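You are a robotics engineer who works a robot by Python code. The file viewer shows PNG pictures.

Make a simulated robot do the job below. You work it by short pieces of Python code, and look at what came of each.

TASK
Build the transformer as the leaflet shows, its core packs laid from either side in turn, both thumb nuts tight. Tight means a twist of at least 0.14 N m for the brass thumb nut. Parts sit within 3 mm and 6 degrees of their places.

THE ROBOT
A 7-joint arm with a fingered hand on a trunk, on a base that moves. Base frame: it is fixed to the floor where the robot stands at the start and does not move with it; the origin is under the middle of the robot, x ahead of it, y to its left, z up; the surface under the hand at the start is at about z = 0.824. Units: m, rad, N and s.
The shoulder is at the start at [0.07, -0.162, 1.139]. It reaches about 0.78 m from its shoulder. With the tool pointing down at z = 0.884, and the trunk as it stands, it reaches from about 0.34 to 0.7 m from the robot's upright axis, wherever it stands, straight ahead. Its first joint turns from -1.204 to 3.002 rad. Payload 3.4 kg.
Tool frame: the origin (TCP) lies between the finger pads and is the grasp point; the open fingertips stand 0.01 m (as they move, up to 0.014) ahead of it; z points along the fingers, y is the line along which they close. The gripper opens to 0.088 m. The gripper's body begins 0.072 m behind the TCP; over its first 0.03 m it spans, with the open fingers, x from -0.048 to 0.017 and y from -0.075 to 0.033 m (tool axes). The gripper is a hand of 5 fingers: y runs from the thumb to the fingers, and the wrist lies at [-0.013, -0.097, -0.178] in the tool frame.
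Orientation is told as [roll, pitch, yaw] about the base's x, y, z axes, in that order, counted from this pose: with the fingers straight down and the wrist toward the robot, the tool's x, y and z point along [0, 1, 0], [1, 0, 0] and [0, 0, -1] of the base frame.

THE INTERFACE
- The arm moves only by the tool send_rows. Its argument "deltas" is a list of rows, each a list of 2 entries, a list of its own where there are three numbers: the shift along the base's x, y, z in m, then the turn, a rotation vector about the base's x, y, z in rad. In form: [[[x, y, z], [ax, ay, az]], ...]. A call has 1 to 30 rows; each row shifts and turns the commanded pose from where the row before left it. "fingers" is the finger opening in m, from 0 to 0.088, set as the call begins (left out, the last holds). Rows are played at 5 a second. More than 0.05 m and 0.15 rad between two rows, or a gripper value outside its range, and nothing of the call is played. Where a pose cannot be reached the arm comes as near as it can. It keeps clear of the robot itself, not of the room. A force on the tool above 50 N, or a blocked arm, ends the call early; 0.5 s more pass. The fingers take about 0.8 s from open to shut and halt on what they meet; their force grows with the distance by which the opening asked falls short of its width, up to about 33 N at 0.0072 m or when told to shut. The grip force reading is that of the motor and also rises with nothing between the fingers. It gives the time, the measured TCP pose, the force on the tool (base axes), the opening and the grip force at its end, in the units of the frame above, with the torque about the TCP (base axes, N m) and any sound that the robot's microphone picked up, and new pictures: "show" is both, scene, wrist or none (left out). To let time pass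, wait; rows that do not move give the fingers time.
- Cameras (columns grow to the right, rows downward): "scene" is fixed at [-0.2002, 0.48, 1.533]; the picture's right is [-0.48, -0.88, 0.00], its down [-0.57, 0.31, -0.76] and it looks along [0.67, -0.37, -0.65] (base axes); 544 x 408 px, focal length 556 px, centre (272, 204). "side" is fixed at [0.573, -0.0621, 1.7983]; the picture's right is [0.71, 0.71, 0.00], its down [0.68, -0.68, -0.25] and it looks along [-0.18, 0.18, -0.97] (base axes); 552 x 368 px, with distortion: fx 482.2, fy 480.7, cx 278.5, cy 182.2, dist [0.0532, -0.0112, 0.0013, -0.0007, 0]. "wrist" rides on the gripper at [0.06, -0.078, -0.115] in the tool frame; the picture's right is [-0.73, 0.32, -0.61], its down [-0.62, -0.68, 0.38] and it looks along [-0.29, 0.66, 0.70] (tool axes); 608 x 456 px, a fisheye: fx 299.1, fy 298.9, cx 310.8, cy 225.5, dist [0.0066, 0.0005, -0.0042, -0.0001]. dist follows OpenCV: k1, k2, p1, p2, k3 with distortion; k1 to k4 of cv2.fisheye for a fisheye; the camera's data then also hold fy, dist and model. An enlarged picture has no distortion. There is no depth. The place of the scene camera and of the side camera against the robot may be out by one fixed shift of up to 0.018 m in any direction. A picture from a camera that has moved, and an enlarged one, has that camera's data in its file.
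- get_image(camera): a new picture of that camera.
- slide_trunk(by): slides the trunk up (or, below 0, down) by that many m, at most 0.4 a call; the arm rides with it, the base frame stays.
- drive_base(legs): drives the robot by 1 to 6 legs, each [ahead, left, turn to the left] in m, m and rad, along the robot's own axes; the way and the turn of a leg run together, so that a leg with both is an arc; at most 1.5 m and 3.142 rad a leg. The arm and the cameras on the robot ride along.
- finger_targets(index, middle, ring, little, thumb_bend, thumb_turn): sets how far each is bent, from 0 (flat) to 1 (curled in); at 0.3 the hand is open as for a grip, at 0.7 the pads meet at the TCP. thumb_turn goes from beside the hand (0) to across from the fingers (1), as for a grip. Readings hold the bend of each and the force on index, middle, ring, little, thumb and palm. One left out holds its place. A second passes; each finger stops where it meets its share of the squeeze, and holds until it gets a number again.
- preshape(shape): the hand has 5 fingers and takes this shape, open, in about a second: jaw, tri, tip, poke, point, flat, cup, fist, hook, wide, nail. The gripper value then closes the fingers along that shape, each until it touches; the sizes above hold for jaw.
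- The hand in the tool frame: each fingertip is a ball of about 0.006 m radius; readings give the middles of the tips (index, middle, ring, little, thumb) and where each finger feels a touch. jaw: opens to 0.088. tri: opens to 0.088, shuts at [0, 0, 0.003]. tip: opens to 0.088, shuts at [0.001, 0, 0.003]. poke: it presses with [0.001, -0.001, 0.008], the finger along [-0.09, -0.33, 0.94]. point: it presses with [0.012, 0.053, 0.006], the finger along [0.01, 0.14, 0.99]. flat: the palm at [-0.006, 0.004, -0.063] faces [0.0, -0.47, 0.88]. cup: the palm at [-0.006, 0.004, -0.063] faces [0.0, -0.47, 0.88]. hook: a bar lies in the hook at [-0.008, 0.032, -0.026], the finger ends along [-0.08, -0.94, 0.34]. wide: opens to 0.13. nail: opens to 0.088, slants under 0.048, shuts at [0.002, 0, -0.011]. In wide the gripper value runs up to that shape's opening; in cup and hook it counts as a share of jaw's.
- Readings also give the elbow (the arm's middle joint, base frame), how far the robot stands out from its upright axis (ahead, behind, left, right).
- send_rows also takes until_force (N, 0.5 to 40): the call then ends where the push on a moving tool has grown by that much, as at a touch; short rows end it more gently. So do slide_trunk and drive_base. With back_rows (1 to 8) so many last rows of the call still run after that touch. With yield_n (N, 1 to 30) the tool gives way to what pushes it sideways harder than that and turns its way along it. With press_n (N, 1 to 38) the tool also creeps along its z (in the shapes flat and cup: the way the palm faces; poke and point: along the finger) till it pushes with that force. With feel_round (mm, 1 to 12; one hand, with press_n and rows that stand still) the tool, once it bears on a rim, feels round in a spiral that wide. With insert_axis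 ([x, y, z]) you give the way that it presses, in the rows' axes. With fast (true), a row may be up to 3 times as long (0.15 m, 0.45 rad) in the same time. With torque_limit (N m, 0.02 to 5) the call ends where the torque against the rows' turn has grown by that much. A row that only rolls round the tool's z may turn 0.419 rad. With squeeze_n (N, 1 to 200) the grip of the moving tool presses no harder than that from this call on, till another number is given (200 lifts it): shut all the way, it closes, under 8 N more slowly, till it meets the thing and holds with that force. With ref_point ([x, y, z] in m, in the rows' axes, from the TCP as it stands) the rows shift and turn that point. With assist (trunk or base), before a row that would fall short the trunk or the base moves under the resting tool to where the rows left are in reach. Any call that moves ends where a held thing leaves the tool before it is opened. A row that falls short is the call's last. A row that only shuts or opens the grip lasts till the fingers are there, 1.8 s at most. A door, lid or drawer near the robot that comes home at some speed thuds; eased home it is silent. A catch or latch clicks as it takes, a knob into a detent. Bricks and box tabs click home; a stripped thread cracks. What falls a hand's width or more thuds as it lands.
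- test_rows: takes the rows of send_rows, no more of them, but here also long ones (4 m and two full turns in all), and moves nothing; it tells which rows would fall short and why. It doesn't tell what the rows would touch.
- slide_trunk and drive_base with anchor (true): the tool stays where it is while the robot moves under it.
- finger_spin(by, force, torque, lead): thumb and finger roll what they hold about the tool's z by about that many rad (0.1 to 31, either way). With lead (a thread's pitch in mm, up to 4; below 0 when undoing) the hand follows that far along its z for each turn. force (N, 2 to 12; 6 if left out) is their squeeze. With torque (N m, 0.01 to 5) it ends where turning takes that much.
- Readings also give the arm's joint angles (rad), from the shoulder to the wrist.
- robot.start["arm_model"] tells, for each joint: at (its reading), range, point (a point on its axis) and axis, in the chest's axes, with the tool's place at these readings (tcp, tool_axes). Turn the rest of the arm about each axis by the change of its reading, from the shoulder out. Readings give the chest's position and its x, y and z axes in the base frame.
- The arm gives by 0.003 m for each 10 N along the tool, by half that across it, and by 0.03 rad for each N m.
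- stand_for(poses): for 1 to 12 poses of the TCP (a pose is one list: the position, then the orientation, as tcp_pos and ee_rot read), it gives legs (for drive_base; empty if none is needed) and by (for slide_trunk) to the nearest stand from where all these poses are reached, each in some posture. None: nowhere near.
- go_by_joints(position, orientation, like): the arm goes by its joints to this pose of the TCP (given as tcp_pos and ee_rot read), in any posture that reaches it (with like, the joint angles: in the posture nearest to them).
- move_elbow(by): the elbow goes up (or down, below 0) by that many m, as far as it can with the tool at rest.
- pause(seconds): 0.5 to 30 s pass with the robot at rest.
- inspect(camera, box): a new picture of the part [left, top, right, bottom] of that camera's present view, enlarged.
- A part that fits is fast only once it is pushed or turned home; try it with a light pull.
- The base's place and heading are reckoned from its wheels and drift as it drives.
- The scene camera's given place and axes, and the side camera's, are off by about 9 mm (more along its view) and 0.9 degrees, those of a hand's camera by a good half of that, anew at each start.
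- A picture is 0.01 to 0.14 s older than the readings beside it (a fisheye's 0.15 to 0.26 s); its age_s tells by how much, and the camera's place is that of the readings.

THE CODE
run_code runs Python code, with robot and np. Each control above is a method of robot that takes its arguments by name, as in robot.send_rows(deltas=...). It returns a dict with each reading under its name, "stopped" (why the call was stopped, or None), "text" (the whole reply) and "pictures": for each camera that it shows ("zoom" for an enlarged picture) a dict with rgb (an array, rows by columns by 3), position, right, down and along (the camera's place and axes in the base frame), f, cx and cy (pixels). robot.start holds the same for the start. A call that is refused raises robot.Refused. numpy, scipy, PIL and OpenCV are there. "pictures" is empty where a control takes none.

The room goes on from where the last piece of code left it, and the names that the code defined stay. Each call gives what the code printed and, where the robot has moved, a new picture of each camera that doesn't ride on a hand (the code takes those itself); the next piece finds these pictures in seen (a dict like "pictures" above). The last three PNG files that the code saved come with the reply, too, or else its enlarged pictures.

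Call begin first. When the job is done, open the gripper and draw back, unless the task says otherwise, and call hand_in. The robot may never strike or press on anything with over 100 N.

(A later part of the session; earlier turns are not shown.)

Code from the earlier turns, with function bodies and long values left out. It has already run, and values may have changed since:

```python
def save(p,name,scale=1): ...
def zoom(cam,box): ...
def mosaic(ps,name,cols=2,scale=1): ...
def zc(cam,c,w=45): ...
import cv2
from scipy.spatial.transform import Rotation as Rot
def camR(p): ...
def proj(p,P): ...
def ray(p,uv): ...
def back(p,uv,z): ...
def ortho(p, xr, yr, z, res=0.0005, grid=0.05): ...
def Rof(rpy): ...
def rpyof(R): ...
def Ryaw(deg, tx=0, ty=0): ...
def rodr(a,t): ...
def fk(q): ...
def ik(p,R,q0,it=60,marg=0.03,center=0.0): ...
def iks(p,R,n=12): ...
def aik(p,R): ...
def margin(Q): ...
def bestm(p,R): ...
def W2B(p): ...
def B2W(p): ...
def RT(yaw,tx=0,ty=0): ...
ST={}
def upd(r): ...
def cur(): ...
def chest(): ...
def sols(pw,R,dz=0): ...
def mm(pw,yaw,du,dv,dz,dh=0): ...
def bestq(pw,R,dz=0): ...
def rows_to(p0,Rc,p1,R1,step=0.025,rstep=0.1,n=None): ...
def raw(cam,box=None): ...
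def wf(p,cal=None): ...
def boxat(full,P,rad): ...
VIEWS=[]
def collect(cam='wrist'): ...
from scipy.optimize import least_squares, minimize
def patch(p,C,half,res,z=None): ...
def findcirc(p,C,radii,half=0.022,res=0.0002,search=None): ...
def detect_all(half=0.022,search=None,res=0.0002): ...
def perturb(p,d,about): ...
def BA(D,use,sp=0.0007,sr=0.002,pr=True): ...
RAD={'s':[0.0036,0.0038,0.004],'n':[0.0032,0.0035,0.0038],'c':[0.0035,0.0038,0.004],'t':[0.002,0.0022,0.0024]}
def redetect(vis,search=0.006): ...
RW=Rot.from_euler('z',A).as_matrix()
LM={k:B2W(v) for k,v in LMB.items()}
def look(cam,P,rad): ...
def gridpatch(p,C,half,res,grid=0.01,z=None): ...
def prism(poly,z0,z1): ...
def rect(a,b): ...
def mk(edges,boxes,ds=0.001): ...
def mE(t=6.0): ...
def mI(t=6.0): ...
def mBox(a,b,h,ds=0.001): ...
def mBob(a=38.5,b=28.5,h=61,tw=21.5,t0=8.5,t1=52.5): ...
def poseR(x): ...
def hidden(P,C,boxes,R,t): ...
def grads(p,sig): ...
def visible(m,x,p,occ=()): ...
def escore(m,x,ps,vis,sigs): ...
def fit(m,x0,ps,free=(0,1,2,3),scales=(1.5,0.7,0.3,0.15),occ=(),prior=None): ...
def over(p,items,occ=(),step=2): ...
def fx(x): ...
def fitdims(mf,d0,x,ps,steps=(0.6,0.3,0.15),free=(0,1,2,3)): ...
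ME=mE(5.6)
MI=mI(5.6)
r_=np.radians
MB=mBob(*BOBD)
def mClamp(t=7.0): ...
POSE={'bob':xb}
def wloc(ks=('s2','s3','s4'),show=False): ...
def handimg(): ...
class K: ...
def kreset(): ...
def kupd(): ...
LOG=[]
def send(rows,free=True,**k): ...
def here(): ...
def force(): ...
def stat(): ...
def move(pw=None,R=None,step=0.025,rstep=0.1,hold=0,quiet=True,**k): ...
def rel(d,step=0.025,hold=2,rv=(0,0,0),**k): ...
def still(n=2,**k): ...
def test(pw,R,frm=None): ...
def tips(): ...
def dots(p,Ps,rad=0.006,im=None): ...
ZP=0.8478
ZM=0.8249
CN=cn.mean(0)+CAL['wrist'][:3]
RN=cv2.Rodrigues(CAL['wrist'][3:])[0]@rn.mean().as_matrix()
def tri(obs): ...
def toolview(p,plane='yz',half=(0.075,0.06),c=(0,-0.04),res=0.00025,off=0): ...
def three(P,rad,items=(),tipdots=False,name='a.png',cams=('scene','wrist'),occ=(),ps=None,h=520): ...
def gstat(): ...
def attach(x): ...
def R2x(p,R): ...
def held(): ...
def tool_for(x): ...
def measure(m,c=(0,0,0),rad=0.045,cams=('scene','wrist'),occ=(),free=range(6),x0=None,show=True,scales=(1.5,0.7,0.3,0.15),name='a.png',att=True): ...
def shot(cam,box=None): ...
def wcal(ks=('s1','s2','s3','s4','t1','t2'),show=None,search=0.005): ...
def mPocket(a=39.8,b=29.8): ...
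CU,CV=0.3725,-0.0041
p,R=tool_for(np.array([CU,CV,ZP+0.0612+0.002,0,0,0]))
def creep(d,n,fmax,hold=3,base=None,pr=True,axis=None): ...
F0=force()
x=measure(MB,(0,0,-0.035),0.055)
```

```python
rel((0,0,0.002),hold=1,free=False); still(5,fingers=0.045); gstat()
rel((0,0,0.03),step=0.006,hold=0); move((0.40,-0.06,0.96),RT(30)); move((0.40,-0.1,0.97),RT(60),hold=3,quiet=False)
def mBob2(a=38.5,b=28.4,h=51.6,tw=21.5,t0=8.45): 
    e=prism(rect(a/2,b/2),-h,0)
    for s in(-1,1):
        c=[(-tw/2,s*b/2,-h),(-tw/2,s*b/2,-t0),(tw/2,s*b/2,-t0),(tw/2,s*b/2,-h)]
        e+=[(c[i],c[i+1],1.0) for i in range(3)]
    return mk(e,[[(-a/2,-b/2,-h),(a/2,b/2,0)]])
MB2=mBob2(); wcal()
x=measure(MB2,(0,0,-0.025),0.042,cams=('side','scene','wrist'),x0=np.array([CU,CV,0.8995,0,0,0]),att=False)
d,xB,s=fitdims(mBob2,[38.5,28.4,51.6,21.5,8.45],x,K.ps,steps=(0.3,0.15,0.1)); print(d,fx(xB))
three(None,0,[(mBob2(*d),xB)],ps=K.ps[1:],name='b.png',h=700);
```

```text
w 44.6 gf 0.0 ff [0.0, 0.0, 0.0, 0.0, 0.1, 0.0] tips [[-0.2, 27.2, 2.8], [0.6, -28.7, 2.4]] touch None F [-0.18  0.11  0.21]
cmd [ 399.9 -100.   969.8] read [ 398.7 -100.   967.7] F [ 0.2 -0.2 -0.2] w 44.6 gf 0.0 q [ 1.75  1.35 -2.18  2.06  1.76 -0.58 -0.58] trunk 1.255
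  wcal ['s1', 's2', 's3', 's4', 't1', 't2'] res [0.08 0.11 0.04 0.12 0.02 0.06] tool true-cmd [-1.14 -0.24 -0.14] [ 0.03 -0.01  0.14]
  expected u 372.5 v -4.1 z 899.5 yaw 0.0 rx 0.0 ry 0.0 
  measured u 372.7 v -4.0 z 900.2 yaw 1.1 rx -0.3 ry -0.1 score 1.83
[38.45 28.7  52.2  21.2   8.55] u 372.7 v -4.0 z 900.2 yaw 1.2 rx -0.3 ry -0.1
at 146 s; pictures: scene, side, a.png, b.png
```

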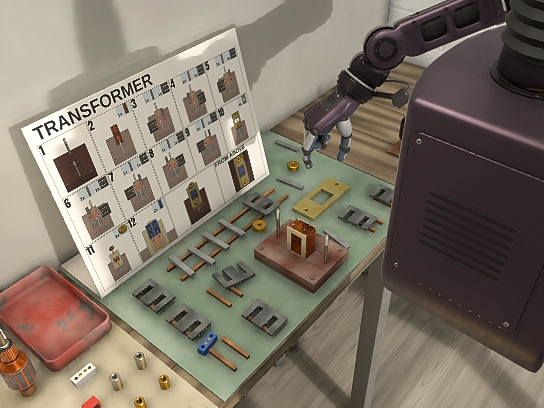

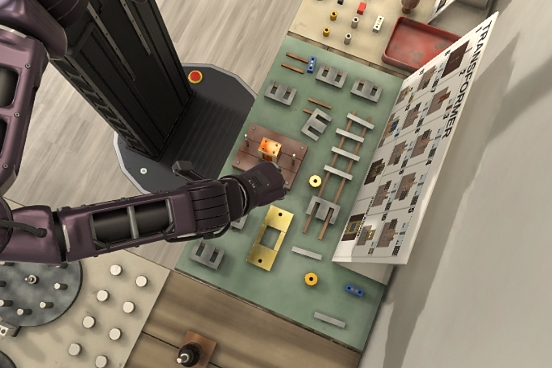

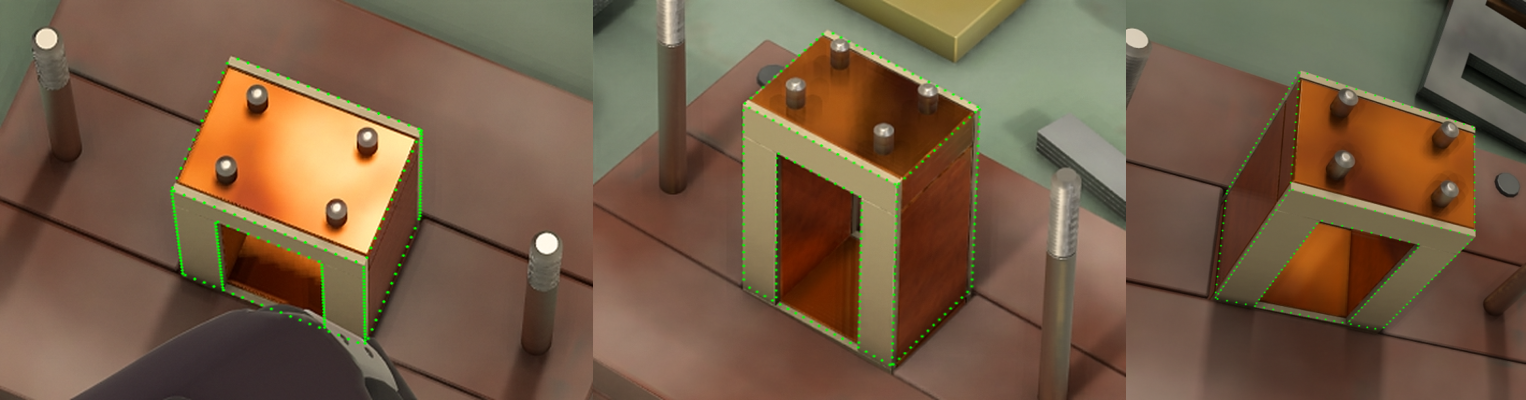

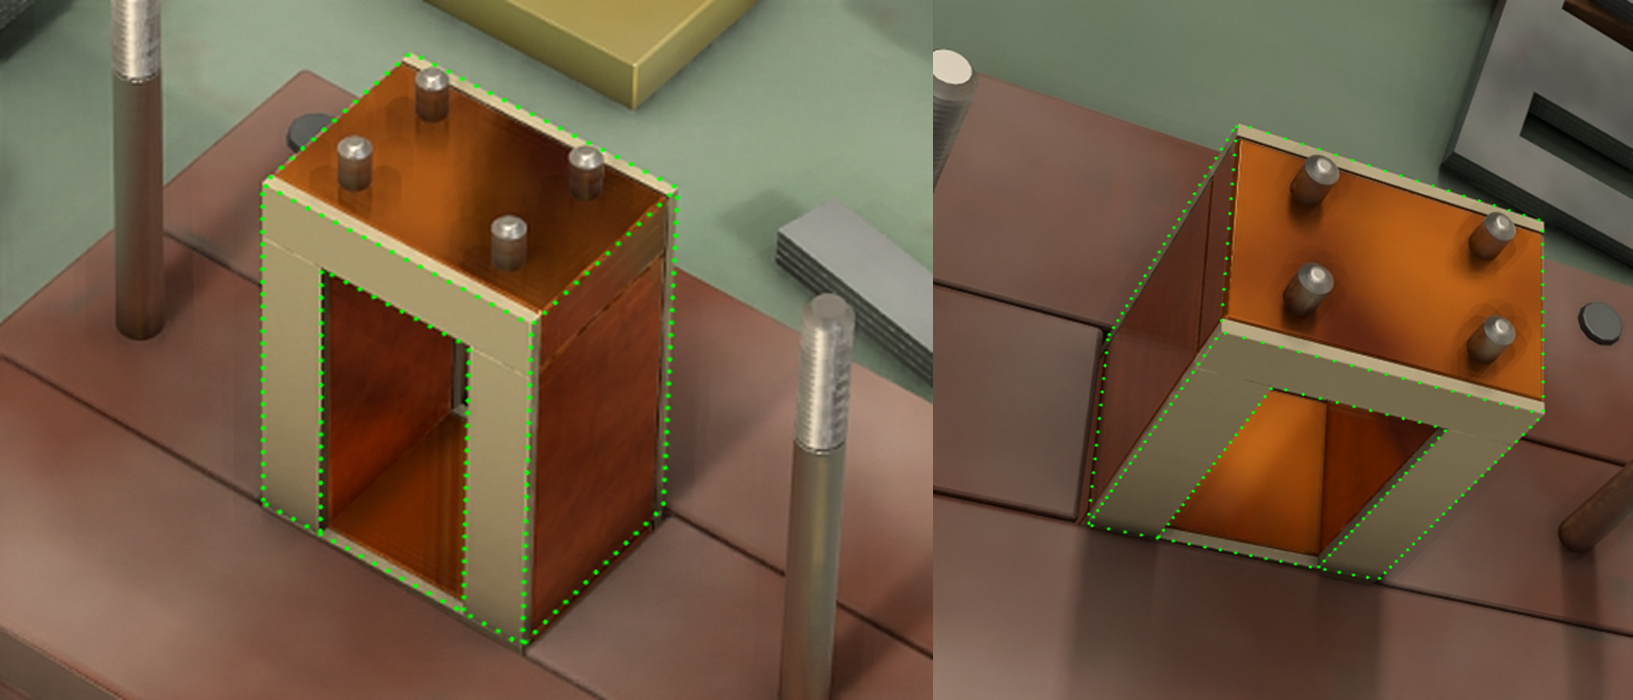

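```python
MB2=mBob2(38.45,28.7,52.2,21.2,8.55); TH=0.0056
def goabove(G,R,h=0.05,w=None,via=None):
    k={} if w is None else {'fingers':w}
    t=test(np.array(G)+[0,0,h],R)
    if not t.startswith('every'): print('TEST:',t[:400]); raise RuntimeError('reach')
    move(np.array(G)+[0,0,h],R,**k)
def down(G,R=None):
    t=test(G,K.R if R is None else R)
    if not t.startswith('every'): print('TEST:',t[:400]); raise RuntimeError('reach')
    move(np.array(G)+[0,0,0.014],R,step=0.015,hold=1); F0=np.zeros(3)
    move(np.array(G)+[0,0,0.004],step=0.005,hold=3)
    if np.linalg.norm(force())>1.5: stat(); raise RuntimeError('contact')
    move(G,step=0.002,hold=3,quiet=False)
def graspE(x,back=0.008,dz=0.0008,flip=False):
    G=x[:3]+poseR(x)@[0.0005*(-1 if flip else 1),back,dz]
    R=RW@poseR(x)@Ryaw(180 if flip else 0); return G,R
G,R=graspE(POSE['E1'])
move((0.40,-0.18,0.95),RT(20),fingers=0.071); goabove(G,R); down(G)
x=measure(ME,(0,0.02,0),0.045,cams=('wrist',),x0=POSE['E1'],free=(0,1,2,3),att=False,show=False)
three(None,0,[(ME,x)],True,ps=K.ps,h=700);
```

```text
cmd [ 339.2 -246.8  838.1] read [ 339.4 -246.7  838.1] F [ 0.3 -0.  -0. ] w 68.1 gf 0.2 q [ 1.41  1.48 -2.43  1.93 -0.22 -0.42  1.83] trunk 1.258
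  expected u 338.6 v -254.8 z 837.3 yaw -0.1 rx 0.0 ry 0.0 
  measured u 339.0 v -254.7 z 838.3 yaw 0.3 rx 0.0 ry 0.0 score 1.6
at 153 s; pictures: scene, side, a.png
```

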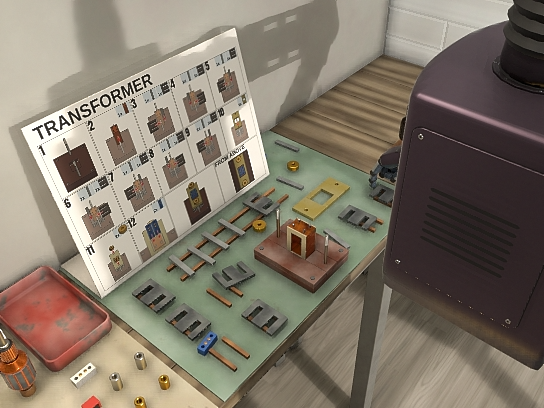

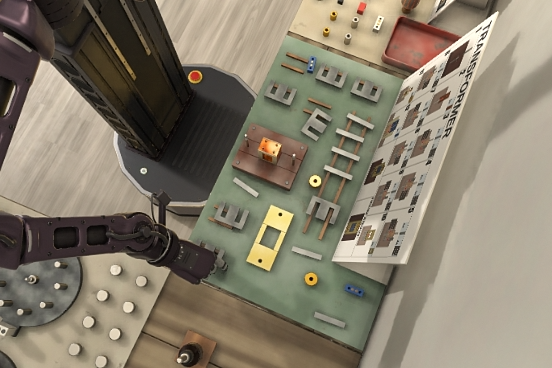

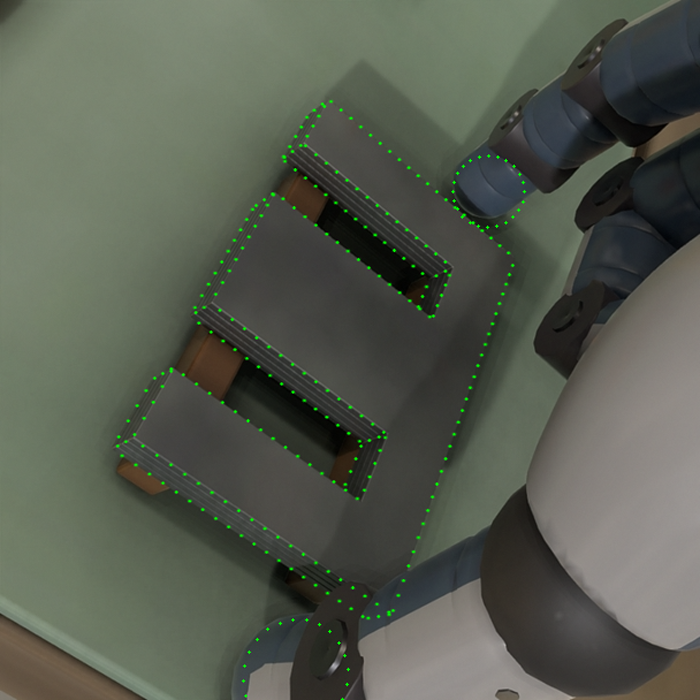

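```python
attach(x)
still(3,fingers=0.064); still(6,fingers=0.0,squeeze_n=12); gstat()
x=measure(ME,(0,0.02,0),0.045,cams=('wrist',),show=False)
rel((0,0,0.012),step=0.003,hold=5); gstat()
x=measure(ME,(0,0.02,0),0.045,cams=('wrist',),show=False)
still(15); x=measure(ME,(0,0.02,0),0.045,cams=('wrist',),show=False); print(K.hp)
three(None,0,[(ME,x)],True,ps=K.ps,h=700);
```

```text
NOTE ['stopped in row 3: the held thing left the tool; the commanded pose is now the measured one']
  STOPPED: stopped in row 3: the held thing left the tool; the commanded pose is now the measured one
w 54.7 gf 12.0 ff [11.2, 0.0, 0.0, 0.0, 11.3, 0.1] tips [[0.7, 32.9, 4.0], [0.0, -33.6, 2.3]] touch [[0.0, 0.0288, 0.003], None, None, None, [0.0001, -0.0302, 0.0017]] F [-0.07 -0.15 -0.06]
  expected u 339.2 v -254.5 z 838.3 yaw 0.0 rx 0.1 ry -0.2 
  measured u 338.0 v -253.7 z 840.8 yaw -1.8 rx -2.6 ry 0.9 score 1.33
w 54.3 gf 11.7 ff [11.2, 0.0, 0.0, 0.0, 11.2, 0.1] tips [[0.0, 32.1, 2.6], [0.4, -35.4, 2.1]] touch [[0.0001, 0.0291, 0.0025], None, None, None, [-0.0006, -0.0307, 0.0021]] F [-0.36  0.09 -0.74]
  expected u 337.5 v -253.5 z 852.5 yaw -1.8 rx -2.6 ry 0.9 
  measured u 338.3 v -253.7 z 852.6 yaw 0.3 rx -12.9 ry 0.4 score 1.8
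  expected u 338.3 v -253.7 z 852.6 yaw 0.3 rx -12.9 ry 0.4 
  measured u 338.5 v -253.4 z 852.4 yaw -0.4 rx -12.4 ry 0.4 score 1.8
[-0.0069 -0.0004 -0.0026]
at 162 s; pictures: scene, side, a.png
```

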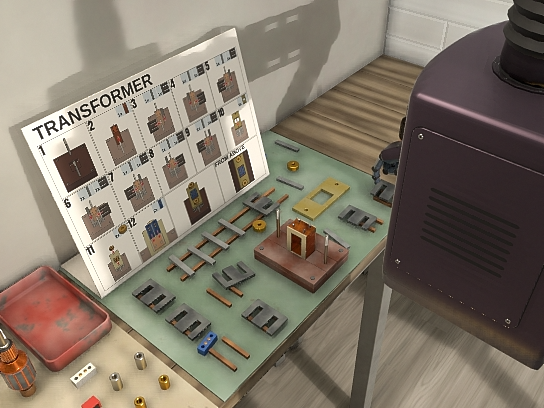

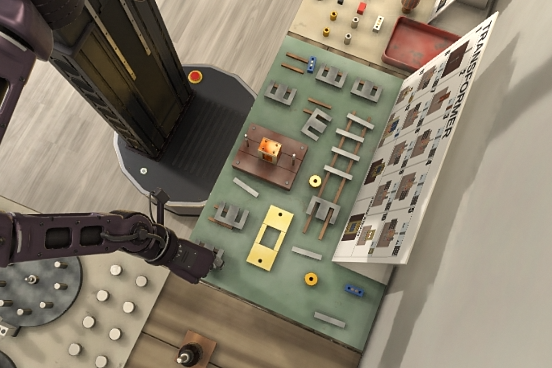

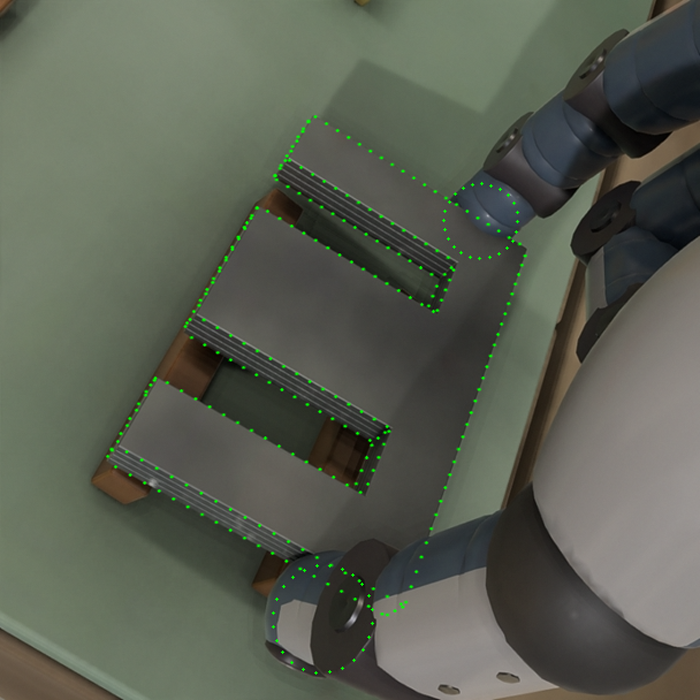

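```python
rel((0,0,0.03),step=0.008,hold=2)
x=held(); x[4]=0; x[5]=0; p,R=tool_for(x); move(p,R,rstep=0.05,hold=4)
x=measure(ME,(0,0.02,0),0.045,cams=('wrist',),show=False); gstat()
upd(robot.pause(seconds=10))
x=measure(ME,(0,0.02,0),0.045,cams=('wrist',),show=False)
move((0.36,-0.16,0.93),hold=3)
x=measure(ME,(0,0.02,0),0.045,cams=('wrist','scene')); gstat()
```

```text
expected u 338.6 v -252.9 z 882.2 yaw -0.3 rx 0.1 ry 0.0 
  measured u 338.7 v -253.1 z 882.0 yaw -0.1 rx -1.0 ry -0.2 score 1.77
w 54.4 gf 11.8 ff [11.3, 0.1, 0.0, 0.0, 11.3, 0.0] tips [[0.0, 32.1, 2.6], [0.0, -33.4, 3.1]] touch [[-0.0002, 0.0285, 0.0037], None, None, None, [0.0003, -0.0312, 0.0028]] F [-0.04  0.15 -0.69]
  expected u 338.7 v -253.1 z 882.0 yaw -0.1 rx -1.0 ry -0.2 
  measured u 338.8 v -253.3 z 882.0 yaw 0.4 rx -1.5 ry -0.4 score 1.72
  expected u 359.7 v -167.8 z 930.9 yaw 0.4 rx -1.5 ry -0.4 
  measured u 359.4 v -167.7 z 931.3 yaw 0.2 rx -2.2 ry -0.2 score 1.78
w 54.7 gf 11.7 ff [11.2, 0.1, 0.1, 0.0, 11.4, 0.0] tips [[0.0, 32.1, 2.6], [-0.3, -33.7, 2.8]] touch [[0.0001, 0.0279, 0.0033], None, None, None, [-0.0004, -0.0316, 0.0032]] F [-0.    0.52 -0.31]
at 177 s; pictures: scene, side, a.png
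```

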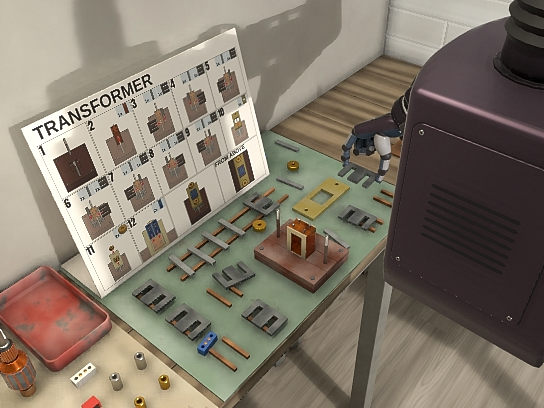

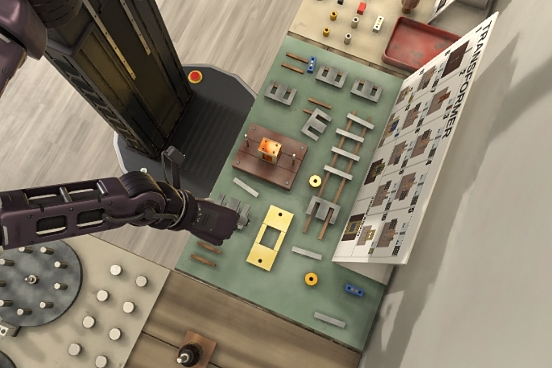

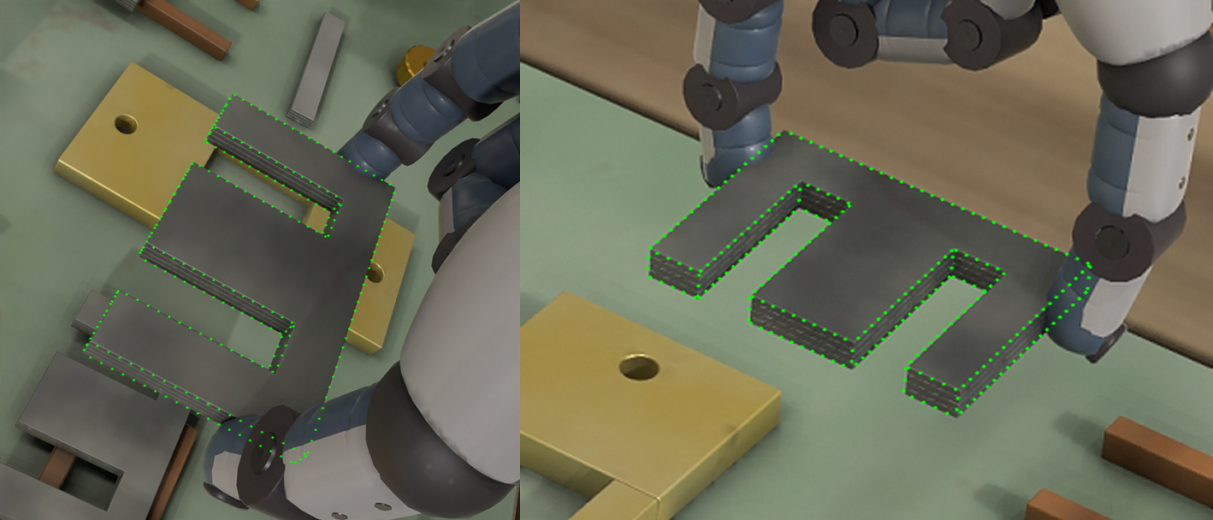

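```python
def mvpart(x,check=True,**k):
    p,R=tool_for(np.r_[x,np.zeros(6-len(x))])
    if check:
        t=test(p,R)
        if not t.startswith('every'): print('TEST:',t[:500]); raise RuntimeError('reach')
    return move(p,R,**k)
mvpart([0.39,-0.12,0.96,r_(45)])
mvpart([0.38,-0.03,0.96,r_(100)])
mvpart([0.37,0.06,0.96,r_(150)])
mvpart([CU,CV+0.065,0.93,r_(181)],quiet=False)
mvpart([CU,CV+0.065,0.88,r_(181)],step=0.015,hold=4,quiet=False)
OCC=[(MB2,xB)]
wcal(show='b.png'); x=measure(ME,(0,0.025,0),0.05,occ=OCC); gstat()
```

```text
cmd [372.3  53.2 928.9] read [373.1  52.7 928.1] F [-0.5 -0.7  0.2] w 54.1 gf 11.8 q [ 1.61  0.23 -2.23  1.56  2.18 -1.4  -2.02] trunk 1.261
cmd [372.2  53.  878.9] read [372.9  51.3 878.2] F [ 0.3  0.  -0.8] w 54.1 gf 11.6 q [ 1.46  0.18 -2.26  1.42  2.1  -1.35 -2.07] trunk 1.27
  wcal ['s2', 's3', 's4', 't1', 't2'] res [0.14 0.22 0.06 0.13 0.1 ] tool true-cmd [ 1.27 -0.51 -0.62] [-0.17 -0.37 -0.06]
  expected u 372.6 v 60.7 z 879.9 yaw -179.0 rx -0.0 ry 0.1 
  measured u 373.6 v 59.8 z 879.7 yaw -179.3 rx -5.6 ry 0.8 score 1.41
w 54.1 gf 11.6 ff [11.3, 0.1, 0.1, 0.0, 11.4, 0.0] tips [[-0.1, 32.4, 2.9], [-0.2, -33.7, 3.0]] touch [[0.0003, 0.0288, 0.0034], None, None, None, [-0.0005, -0.0311, 0.0036]] F [ 0.28  0.02 -0.83]
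at 188 s; pictures: scene, side, b.png, a.png
```

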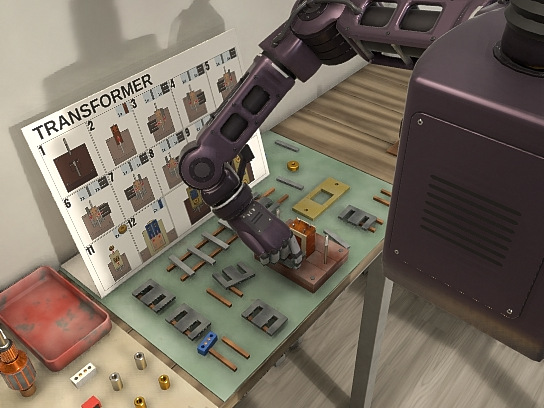

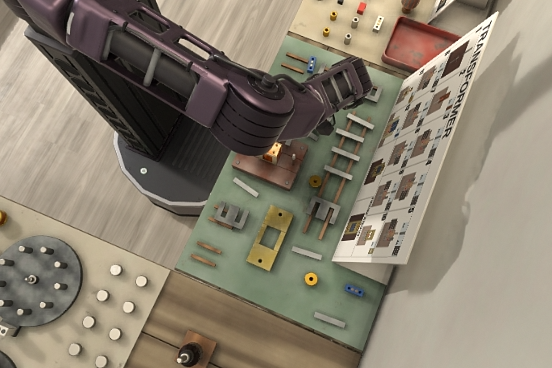

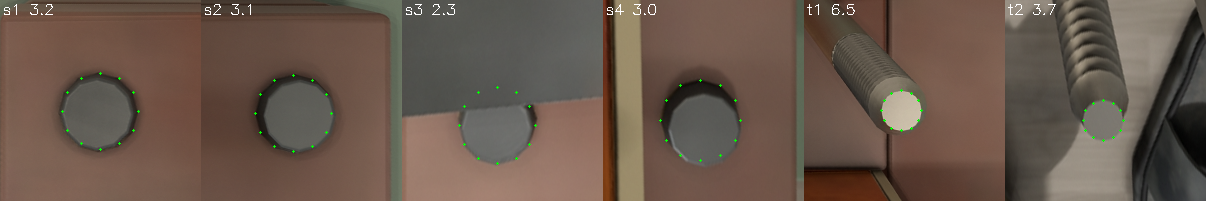

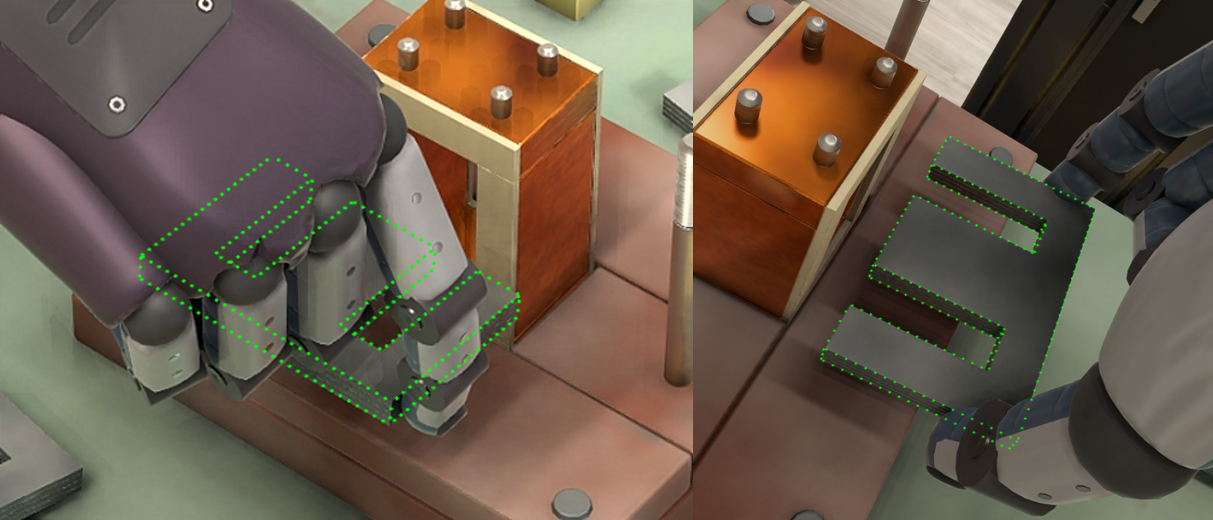

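```python
def tipE(x): return x[:3]+poseR(x)@[0,0.04,-TH]
def Epose(side,gap,ztip,rx=0,yaw=0.9,du=0):
    # side +1: from the left. gap: leg tips' distance from the flange (negative inside)
    yw=r_(yaw+(180 if side>0 else 0)); x=np.array([0,0,0,yw,r_(rx),0.])
    tip=np.array([xB[0]+du,xB[1],ztip])+Rot.from_euler('z',r_(yaw)).apply([0,side*(0.01435+gap),0])
    x[:3]=tip-poseR(x)@[0,0.04,-TH]; return x
def relE(x):
    t=Rot.from_euler('z',-xB[3]).apply(tipE(x)-xB[:3]); b=Rot.from_euler('z',-xB[3]).apply(x[:3]-xB[:3])
    print(f'  tip: du {t[0]*1e3:.2f} dv {t[1]*1e3:.1f} over plate {(tipE(x)[2]-ZP)*1e3:.1f} | back du {b[0]*1e3:.2f} dv {b[1]*1e3:.1f} underside {(x[2]-TH-ZP)*1e3:.1f}'); return t
mvpart(Epose(1,0.004,ZP+0.005,rx=-3),step=0.006,hold=4,quiet=False)
wcal(); x=measure(ME,(0,0.03,0),0.05,occ=OCC,cams=('wrist',),show=False); relE(x)
xb2,s=fit(MB2,xB,K.ps,free=(0,1,2,3),scales=(0.5,0.2)); print('bobbin in this view',fx(xb2))
three(None,0,[(ME,x),(MB2,xB)],ps=K.ps,occ=OCC,h=800);
```

```text
cmd [370.3  47.2 860.1] read [369.2  47.4 860.9] F [-0.1 -0.1 -1. ] w 54.1 gf 11.9 q [ 1.4   0.15 -2.28  1.34  2.09 -1.38 -2.07] trunk 1.27
  wcal ['s1', 's2', 's3', 't1', 't2'] res [0.35 0.37 0.11 0.09 0.06] tool true-cmd [ 0.18  0.67 -0.56] [-0.03 -0.02 -0.1 ]
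  expected u 371.7 v 54.0 z 860.6 yaw -179.1 rx -3.0 ry 0.0 
  measured u 370.4 v 55.3 z 860.4 yaw -179.0 rx -3.4 ry -0.6 score 1.99
  tip: du -1.34 dv 19.7 over plate 4.6 | back du -1.11 dv 59.3 underside 7.0
bobbin in this view u 373.9 v -3.8 z 901.0 yaw 4.0 rx -0.3 ry -0.1
at 189 s; pictures: scene, side, a.png
```

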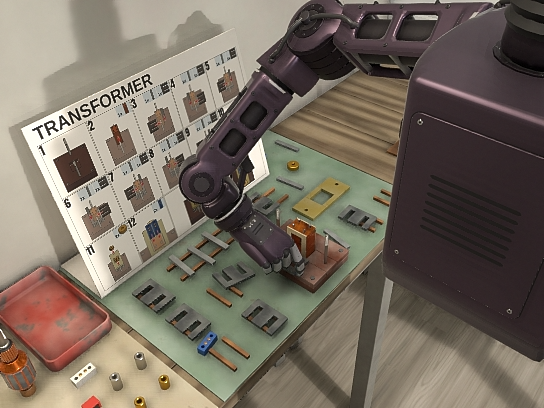

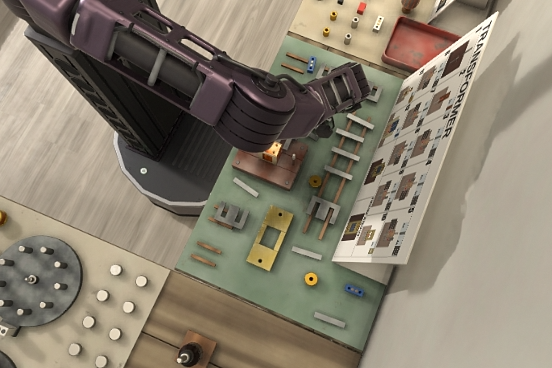

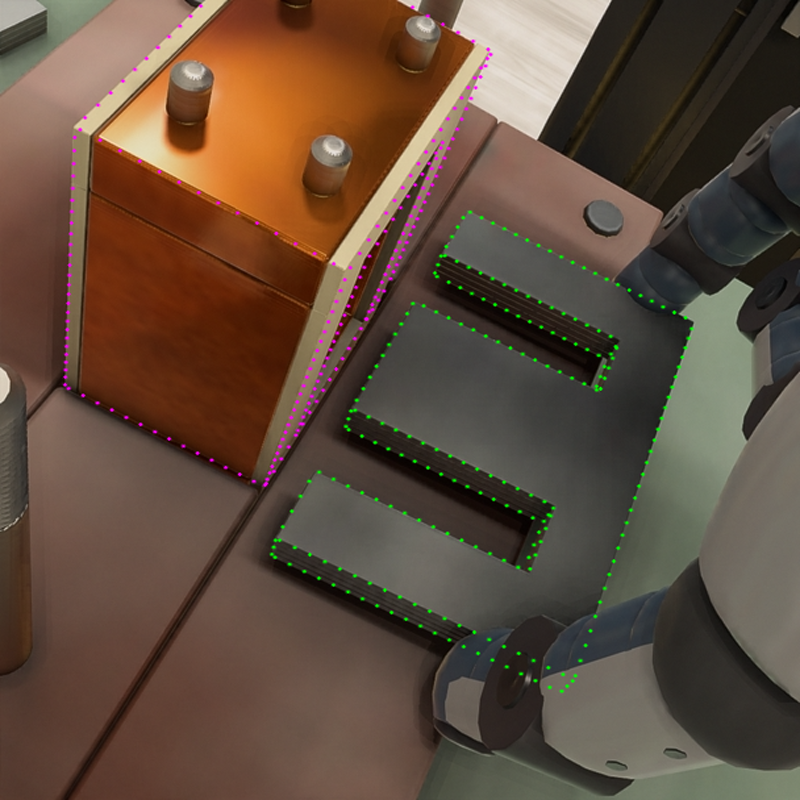

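```python
def mE_now(show=False):
    wcal(); x=measure(ME,(0,0.03,0),0.05,occ=OCC,cams=('wrist',),show=False,scales=(1.0,0.5,0.25,0.12)); t=relE(x)
    if show: three(None,0,[(ME,x),(MB2,xB)],ps=K.ps,occ=OCC,h=700)
    return x,t
rel((0.0013,-0.0035,0),step=0.002,hold=4); x,t=mE_now()
dirv=Rot.from_euler('z',xB[3]).apply([0,-1,0])
if abs(t[0])>0.0003: rel((-t[0],0,0),hold=3)
F0=force()
hit=creep(dirv*0.002,4,1.5)
x,t=mE_now(True)
```

```text
wcal ['s1', 's2', 's3', 't1', 't2'] res [0.33 0.35 0.11 0.09 0.06] tool true-cmd [ 0.64  0.33 -0.5 ] [-0.04 -0.02 -0.12]
  expected u 371.8 v 51.8 z 860.3 yaw -179.0 rx -3.4 ry -0.6 
  measured u 372.3 v 51.4 z 860.4 yaw -179.1 rx -3.4 ry -0.6 score 2.06
  tip: du 0.42 dv 15.8 over plate 4.6 | back du 0.69 dv 55.4 underside 7.0
    [371.3  41.7 860. ] dF [ 0.5  0.  -0.1] ff [11.4, 11.4]
    [371.3  39.7 860. ] dF [ 0.8 -0.1  0.3] ff [11.4, 11.4]
    [371.3  37.7 860. ] dF [ 0.6 -0.   0.2] ff [11.4, 11.4]
    [371.4  35.7 860. ] dF [0.5 0.2 0.1] ff [11.3, 11.4]
  wcal ['s1', 's2', 's3', 's4', 't1', 't2'] res [0.2  0.37 0.24 0.11 0.07 0.04] tool true-cmd [0.75 0.93 0.23] [-0.01 -0.08 -0.1 ]
  expected u 372.0 v 43.4 z 860.4 yaw -179.1 rx -3.4 ry -0.6 
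  measured u 372.1 v 44.0 z 861.2 yaw -179.0 rx -3.5 ry -0.5 score 2.02
  tip: du 0.20 dv 8.4 over plate 5.3 | back du 0.41 dv 48.0 underside 7.8
at 195 s; pictures: scene, side, a.png
```

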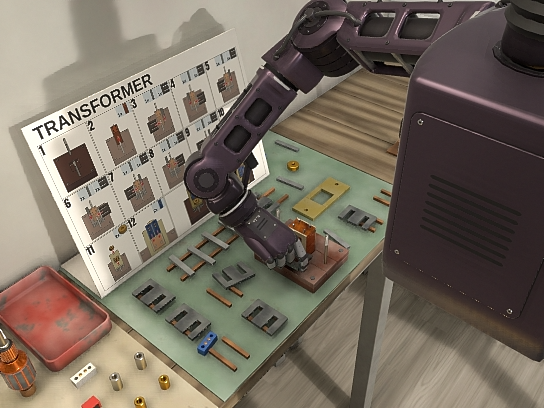

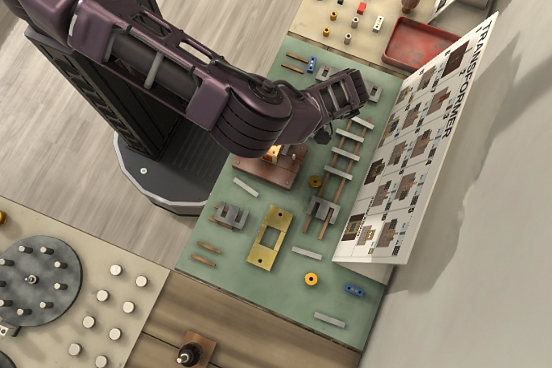

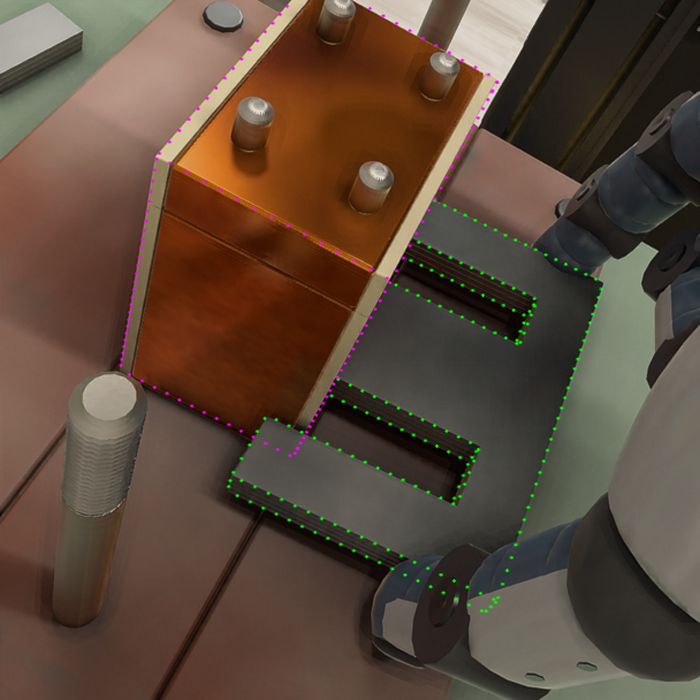

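```python
hit=creep(dirv*0.00375,6,2.0)
x,t=mE_now()
hit=creep((0,0,-0.0008),4,1.2)
x,t=mE_now(True)
```

```text
[371.5  32.  860. ] dF [-0.2 -0.5 -0.3] ff [10.6, 10.4]
    [371.5  28.2 860. ] dF [ 0.2 -0.4  0. ] ff [11.3, 11.3]
    [371.6  24.5 860. ] dF [-0.  -0.4  0. ] ff [11.3, 11.3]
    [371.7  20.8 860. ] dF [-0.2 -0.5  0.2] ff [11.3, 11.3]
    [371.8  17.  860. ] dF [ 0.1 -0.3  0.2] ff [10.9, 11.0]
    [371.8  13.3 860. ] dF [ 0.3 -0.4  0.5] ff [11.1, 11.0]
  wcal ['s1', 's2', 's4', 't1', 't2'] res [0.35 0.43 0.08 0.1  0.07] tool true-cmd [ 0.93  0.3  -0.39] [-0.01 -0.06 -0.02]
  expected u 372.6 v 21.5 z 861.2 yaw -179.0 rx -3.5 ry -0.5 
  measured u 373.8 v 20.4 z 861.9 yaw -179.7 rx -5.6 ry 1.4 score 1.58
  tip: du 1.26 dv -14.9 over plate 4.6 | back du 1.64 dv 24.4 underside 8.5
    [371.8  13.3 859.2] dF [-0.2  0.1 -0.3] ff [10.9, 11.2]
    [371.8  13.3 858.4] dF [-0.5  0.   1.1] ff [11.0, 12.6]
    [371.8  13.3 857.6] dF [0.4 0.9 4. ] ff [10.5, 14.8]
  wcal ['s1', 's4', 't1', 't2'] res [0.2  0.09 0.13 0.09] tool true-cmd [0.25 0.76 0.66] [ 0.09 -0.26  0.07]
  expected u 373.8 v 20.4 z 859.5 yaw -179.7 rx -5.6 ry 1.4 
  measured u 374.5 v 20.6 z 860.9 yaw -181.2 rx -8.6 ry 6.8 score 1.56
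  tip: du 2.01 dv -14.2 over plate 1.7 | back du 2.26 dv 24.5 underside 7.5
at 203 s; pictures: scene, side, a.png
```

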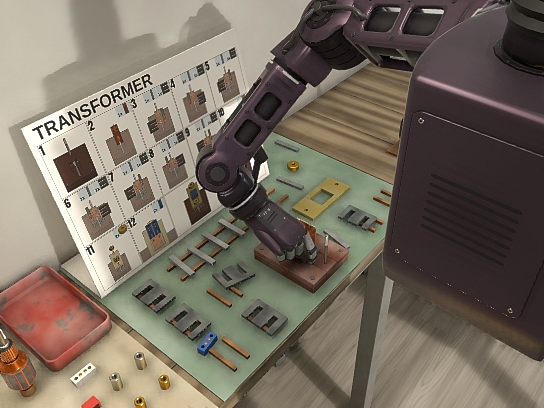

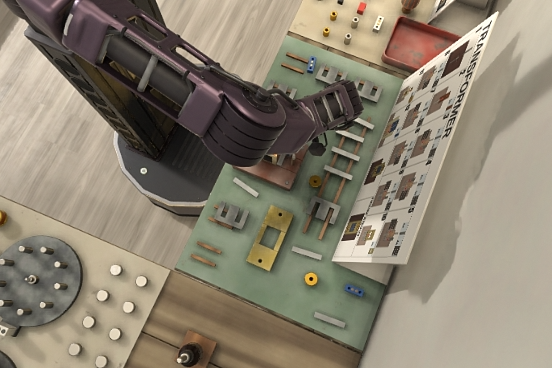

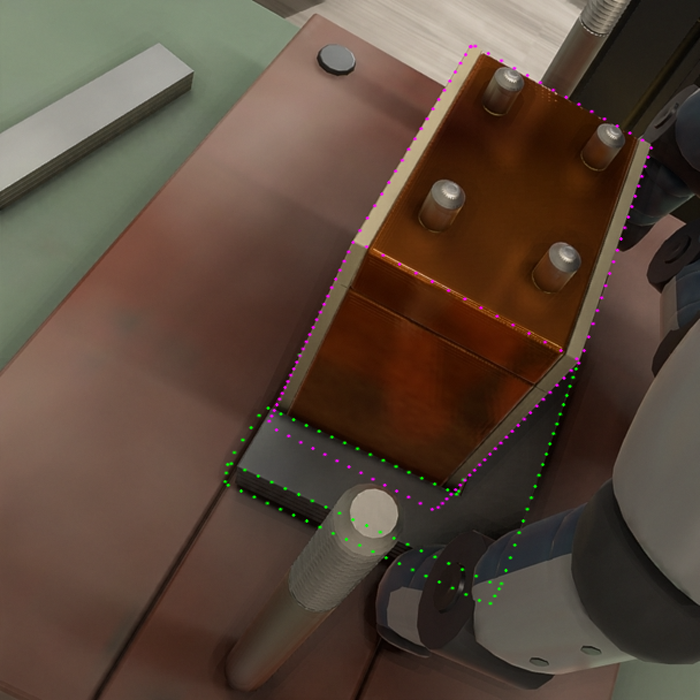

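```python
rel((0,0,0.0012),hold=1,free=False)
still(4,fingers=0.0,squeeze_n=2); gstat()
still(5,fingers=0.066); gstat()
rel((0,0.012,0.012),step=0.005,hold=0); rel((0,0.03,0.06),step=0.015,hold=0)
move((0.37,0.09,0.96),RT(140)); move((0.40,0.09,0.97),RT(80)); move((0.42,0.10,0.98),RT(40),hold=3,quiet=False)
STACK=[]
def lying(m,x0,cams=('side','scene'),occ=None,rad=0.05,c=(0,0.02,0),free=range(6),name='a.png'):
    return measure(m,c,rad,cams=cams,occ=OCC if occ is None else occ,x0=np.array(x0,float),att=False,free=free,name=name)
x=lying(ME,[CU,CV+0.025,ZP+TH,r_(181),0,0]); relE(x)
```

```text
w 57.3 gf 2.0 ff [2.2, 0.1, 0.0, 0.1, 5.1, 0.1] tips [[-0.1, 34.8, 4.0], [0.4, -36.1, 2.8]] touch [[-0.0003, 0.0295, 0.0036], None, None, None, [-0.0024, -0.0337, 0.0056]] F [ 0.68 -0.45  1.61]
w 66.0 gf 0.1 ff [0.1, 0.0, 0.0, 0.1, 1.0, 0.0] tips [[-0.4, 38.3, 3.0], [0.3, -40.3, 2.9]] touch [None, None, None, None, [-0.0049, -0.0446, 0.0092]] F [-0.03 -0.26  1.02]
cmd [420.  100.1 979.8] read [420.3 101.3 978.3] F [-0.2 -0.3 -0.3] w 67.0 gf 0.1 q [ 1.43  0.75 -1.84  2.24  0.69 -0.96  1.06] trunk 1.264
  expected u 372.5 v 20.9 z 853.4 yaw 181.0 rx 0.0 ry 0.0 
  measured u 371.3 v 21.9 z 854.2 yaw 180.8 rx 0.3 ry 0.1 score 2.03
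  tip: du -1.08 dv -14.1 over plate 0.9 | back du -0.84 dv 25.9 underside 0.8
at 217 s; pictures: scene, side, a.png
```

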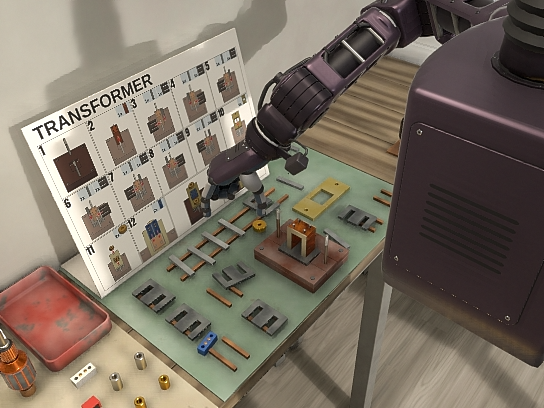

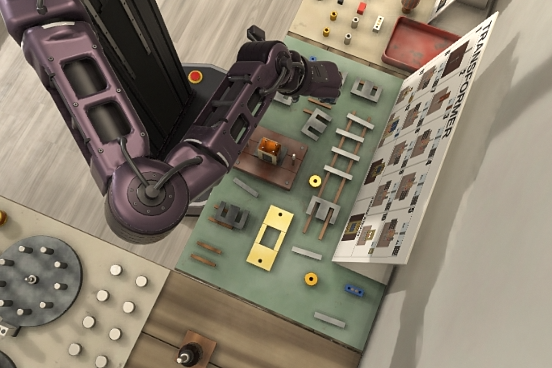

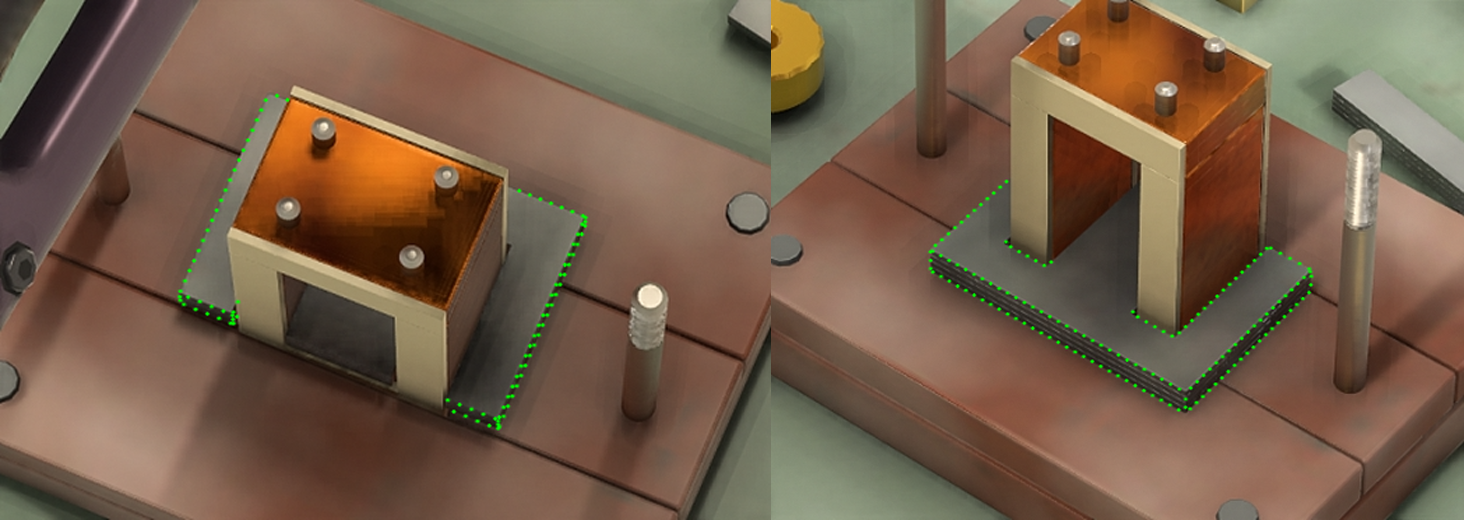

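```python
STACK.append((ME,x))
def graspI(x,dz=0.0,flip=False):
    return x[:3]+poseR(x)@[0.0005*(-1 if flip else 1),0,dz],RW@poseR(x)@Ryaw(180 if flip else 0)
G,R=graspI(POSE['I1']); G[2]=ZM+0.0125
move((0.40,-0.05,0.97),RT(20),fingers=0.071); goabove(G,R,0.06); down(G)
x=measure(MI,(0,0,0),0.045,cams=('wrist',),x0=POSE['I1'],free=(0,1,2,3),att=False,show=False)
creep((0,0,-0.0008),6,1.0); rel((0,0,0.001),hold=3,free=False); gstat()
x=measure(MI,(0,0,0),0.045,cams=('wrist',),x0=POSE['I1'],free=(0,1,2,3),att=True,show=False); print(K.hp)
three(None,0,[(MI,x)],True,ps=K.ps,h=700);
```

```text
cmd [352.3 -81.6 837.3] read [351.2 -80.8 836.1] F [-0.5  0.2 -0.1] w 71.2 gf 0.2 q [ 0.96  1.08 -1.96  2.23 -0.01 -1.23  1.91] trunk 1.259
  expected u 351.9 v -81.6 z 830.2 yaw -12.3 rx 0.0 ry 0.0 
  measured u 352.9 v -82.6 z 831.0 yaw -12.5 rx 0.0 ry 0.0 score 1.68
    [352.3 -81.6 836.5] dF [ 0.5 -0.3  0.1] ff [0.0, 0.0]
    [352.3 -81.6 835.7] dF [ 0.1 -0.   0.2] ff [0.0, 0.0]
    [352.3 -81.6 834.9] dF [ 0.7 -0.7 -0.1] ff [0.1, 0.0]
    [352.3 -81.6 834.1] dF [ 0.9 -0.4  0.1] ff [0.1, 0.0]
    [352.3 -81.6 833.3] dF [ 0.6 -0.3  1. ] ff [0.5, 0.5]
    [352.3 -81.6 832.5] dF [ 0.7 -0.7  1. ] ff [0.5, 0.6]
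w 72.6 gf 0.1 ff [1.3, 0.0, 0.0, 0.1, 0.4, 0.0] tips [[-0.4, 41.3, 4.0], [1.0, -42.3, 2.0]] touch [[0.0015, 0.0428, 0.0087], None, None, None, None] F [-0.2  -0.12  0.92]
  expected u 351.9 v -81.6 z 830.2 yaw -12.3 rx 0.0 ry 0.0 
  measured u 352.7 v -82.2 z 831.1 yaw -12.5 rx 0.0 ry 0.0 score 1.7
[-0.0005  0.0005  0.0024]
at 231 s; pictures: scene, side, a.png
```

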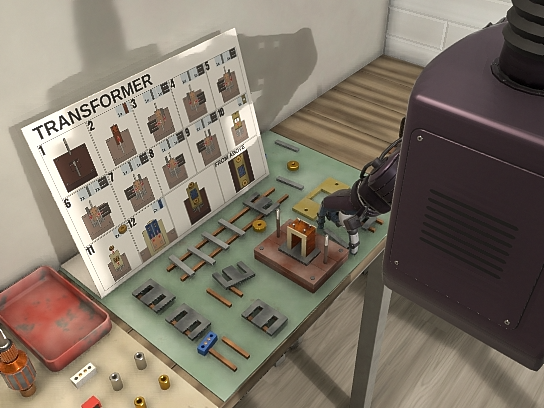

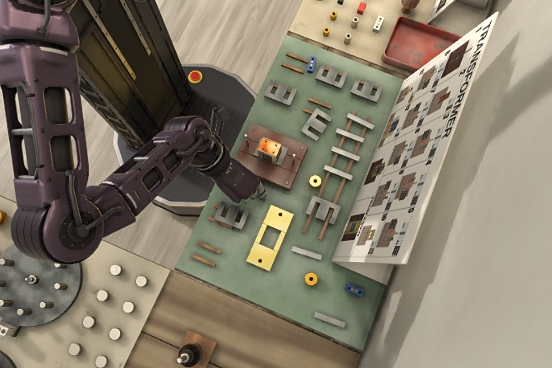

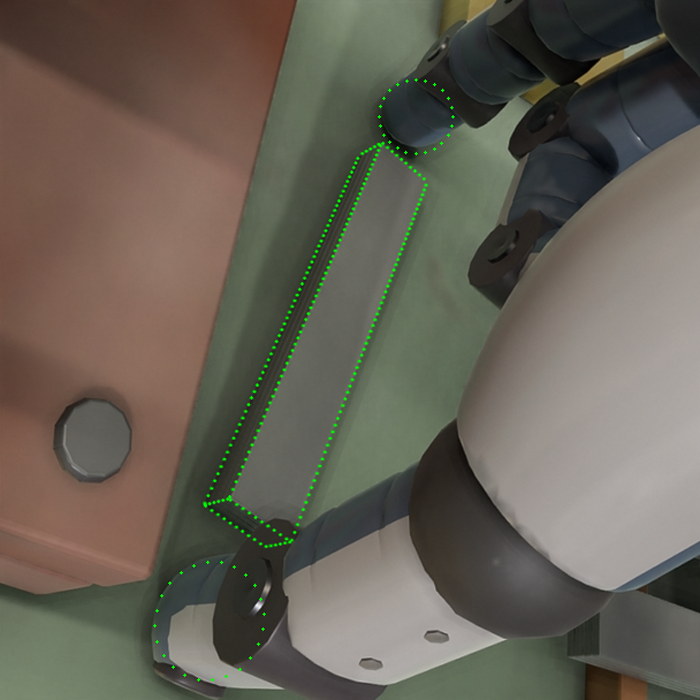

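```python
rel((0,0,0.0004),hold=1,free=False)
still(3,fingers=0.064); still(6,fingers=0.0,squeeze_n=8); gstat()
x=measure(MI,(0,0,0),0.045,cams=('wrist',),show=False)
rel((0,0,0.008),step=0.002,hold=5); gstat()
x=measure(MI,(0,0,0),0.045,cams=('wrist',),show=False); print(K.hp)
three(None,0,[(MI,x)],True,ps=K.ps,h=700);
```

```text
w 58.9 gf 8.0 ff [7.1, 0.1, 0.1, 0.1, 6.6, 0.0] tips [[0.1, 32.7, 4.2], [0.4, -34.5, 2.1]] touch [[0.001, 0.0295, 0.0045], None, None, None, [0.0, -0.0311, 0.0042]] F [-0.12 -0.11  2.02]
  expected u 352.8 v -82.2 z 831.3 yaw -12.4 rx 0.0 ry -0.0 
  measured u 357.9 v -85.5 z 826.4 yaw -17.1 rx -26.1 ry 9.3 score 1.64
w 42.8 gf 8.7 ff [5.6, 0.0, 0.0, 0.1, 5.8, 0.0] tips [[0.6, 26.3, 3.0], [0.1, -28.8, 3.1]] touch [[-0.0041, 0.028, 0.0086], None, None, None, [-0.0041, -0.0317, 0.0094]] F [ 0.22  0.24 -0.14]
  expected u 358.0 v -85.5 z 834.3 yaw -17.1 rx -26.1 ry 9.3 
  measured u 353.5 v -78.1 z 840.9 yaw -23.6 rx -32.4 ry 23.2 score 1.5
[0.0036 0.0003 0.0007]
at 236 s; pictures: scene, side, a.png
```

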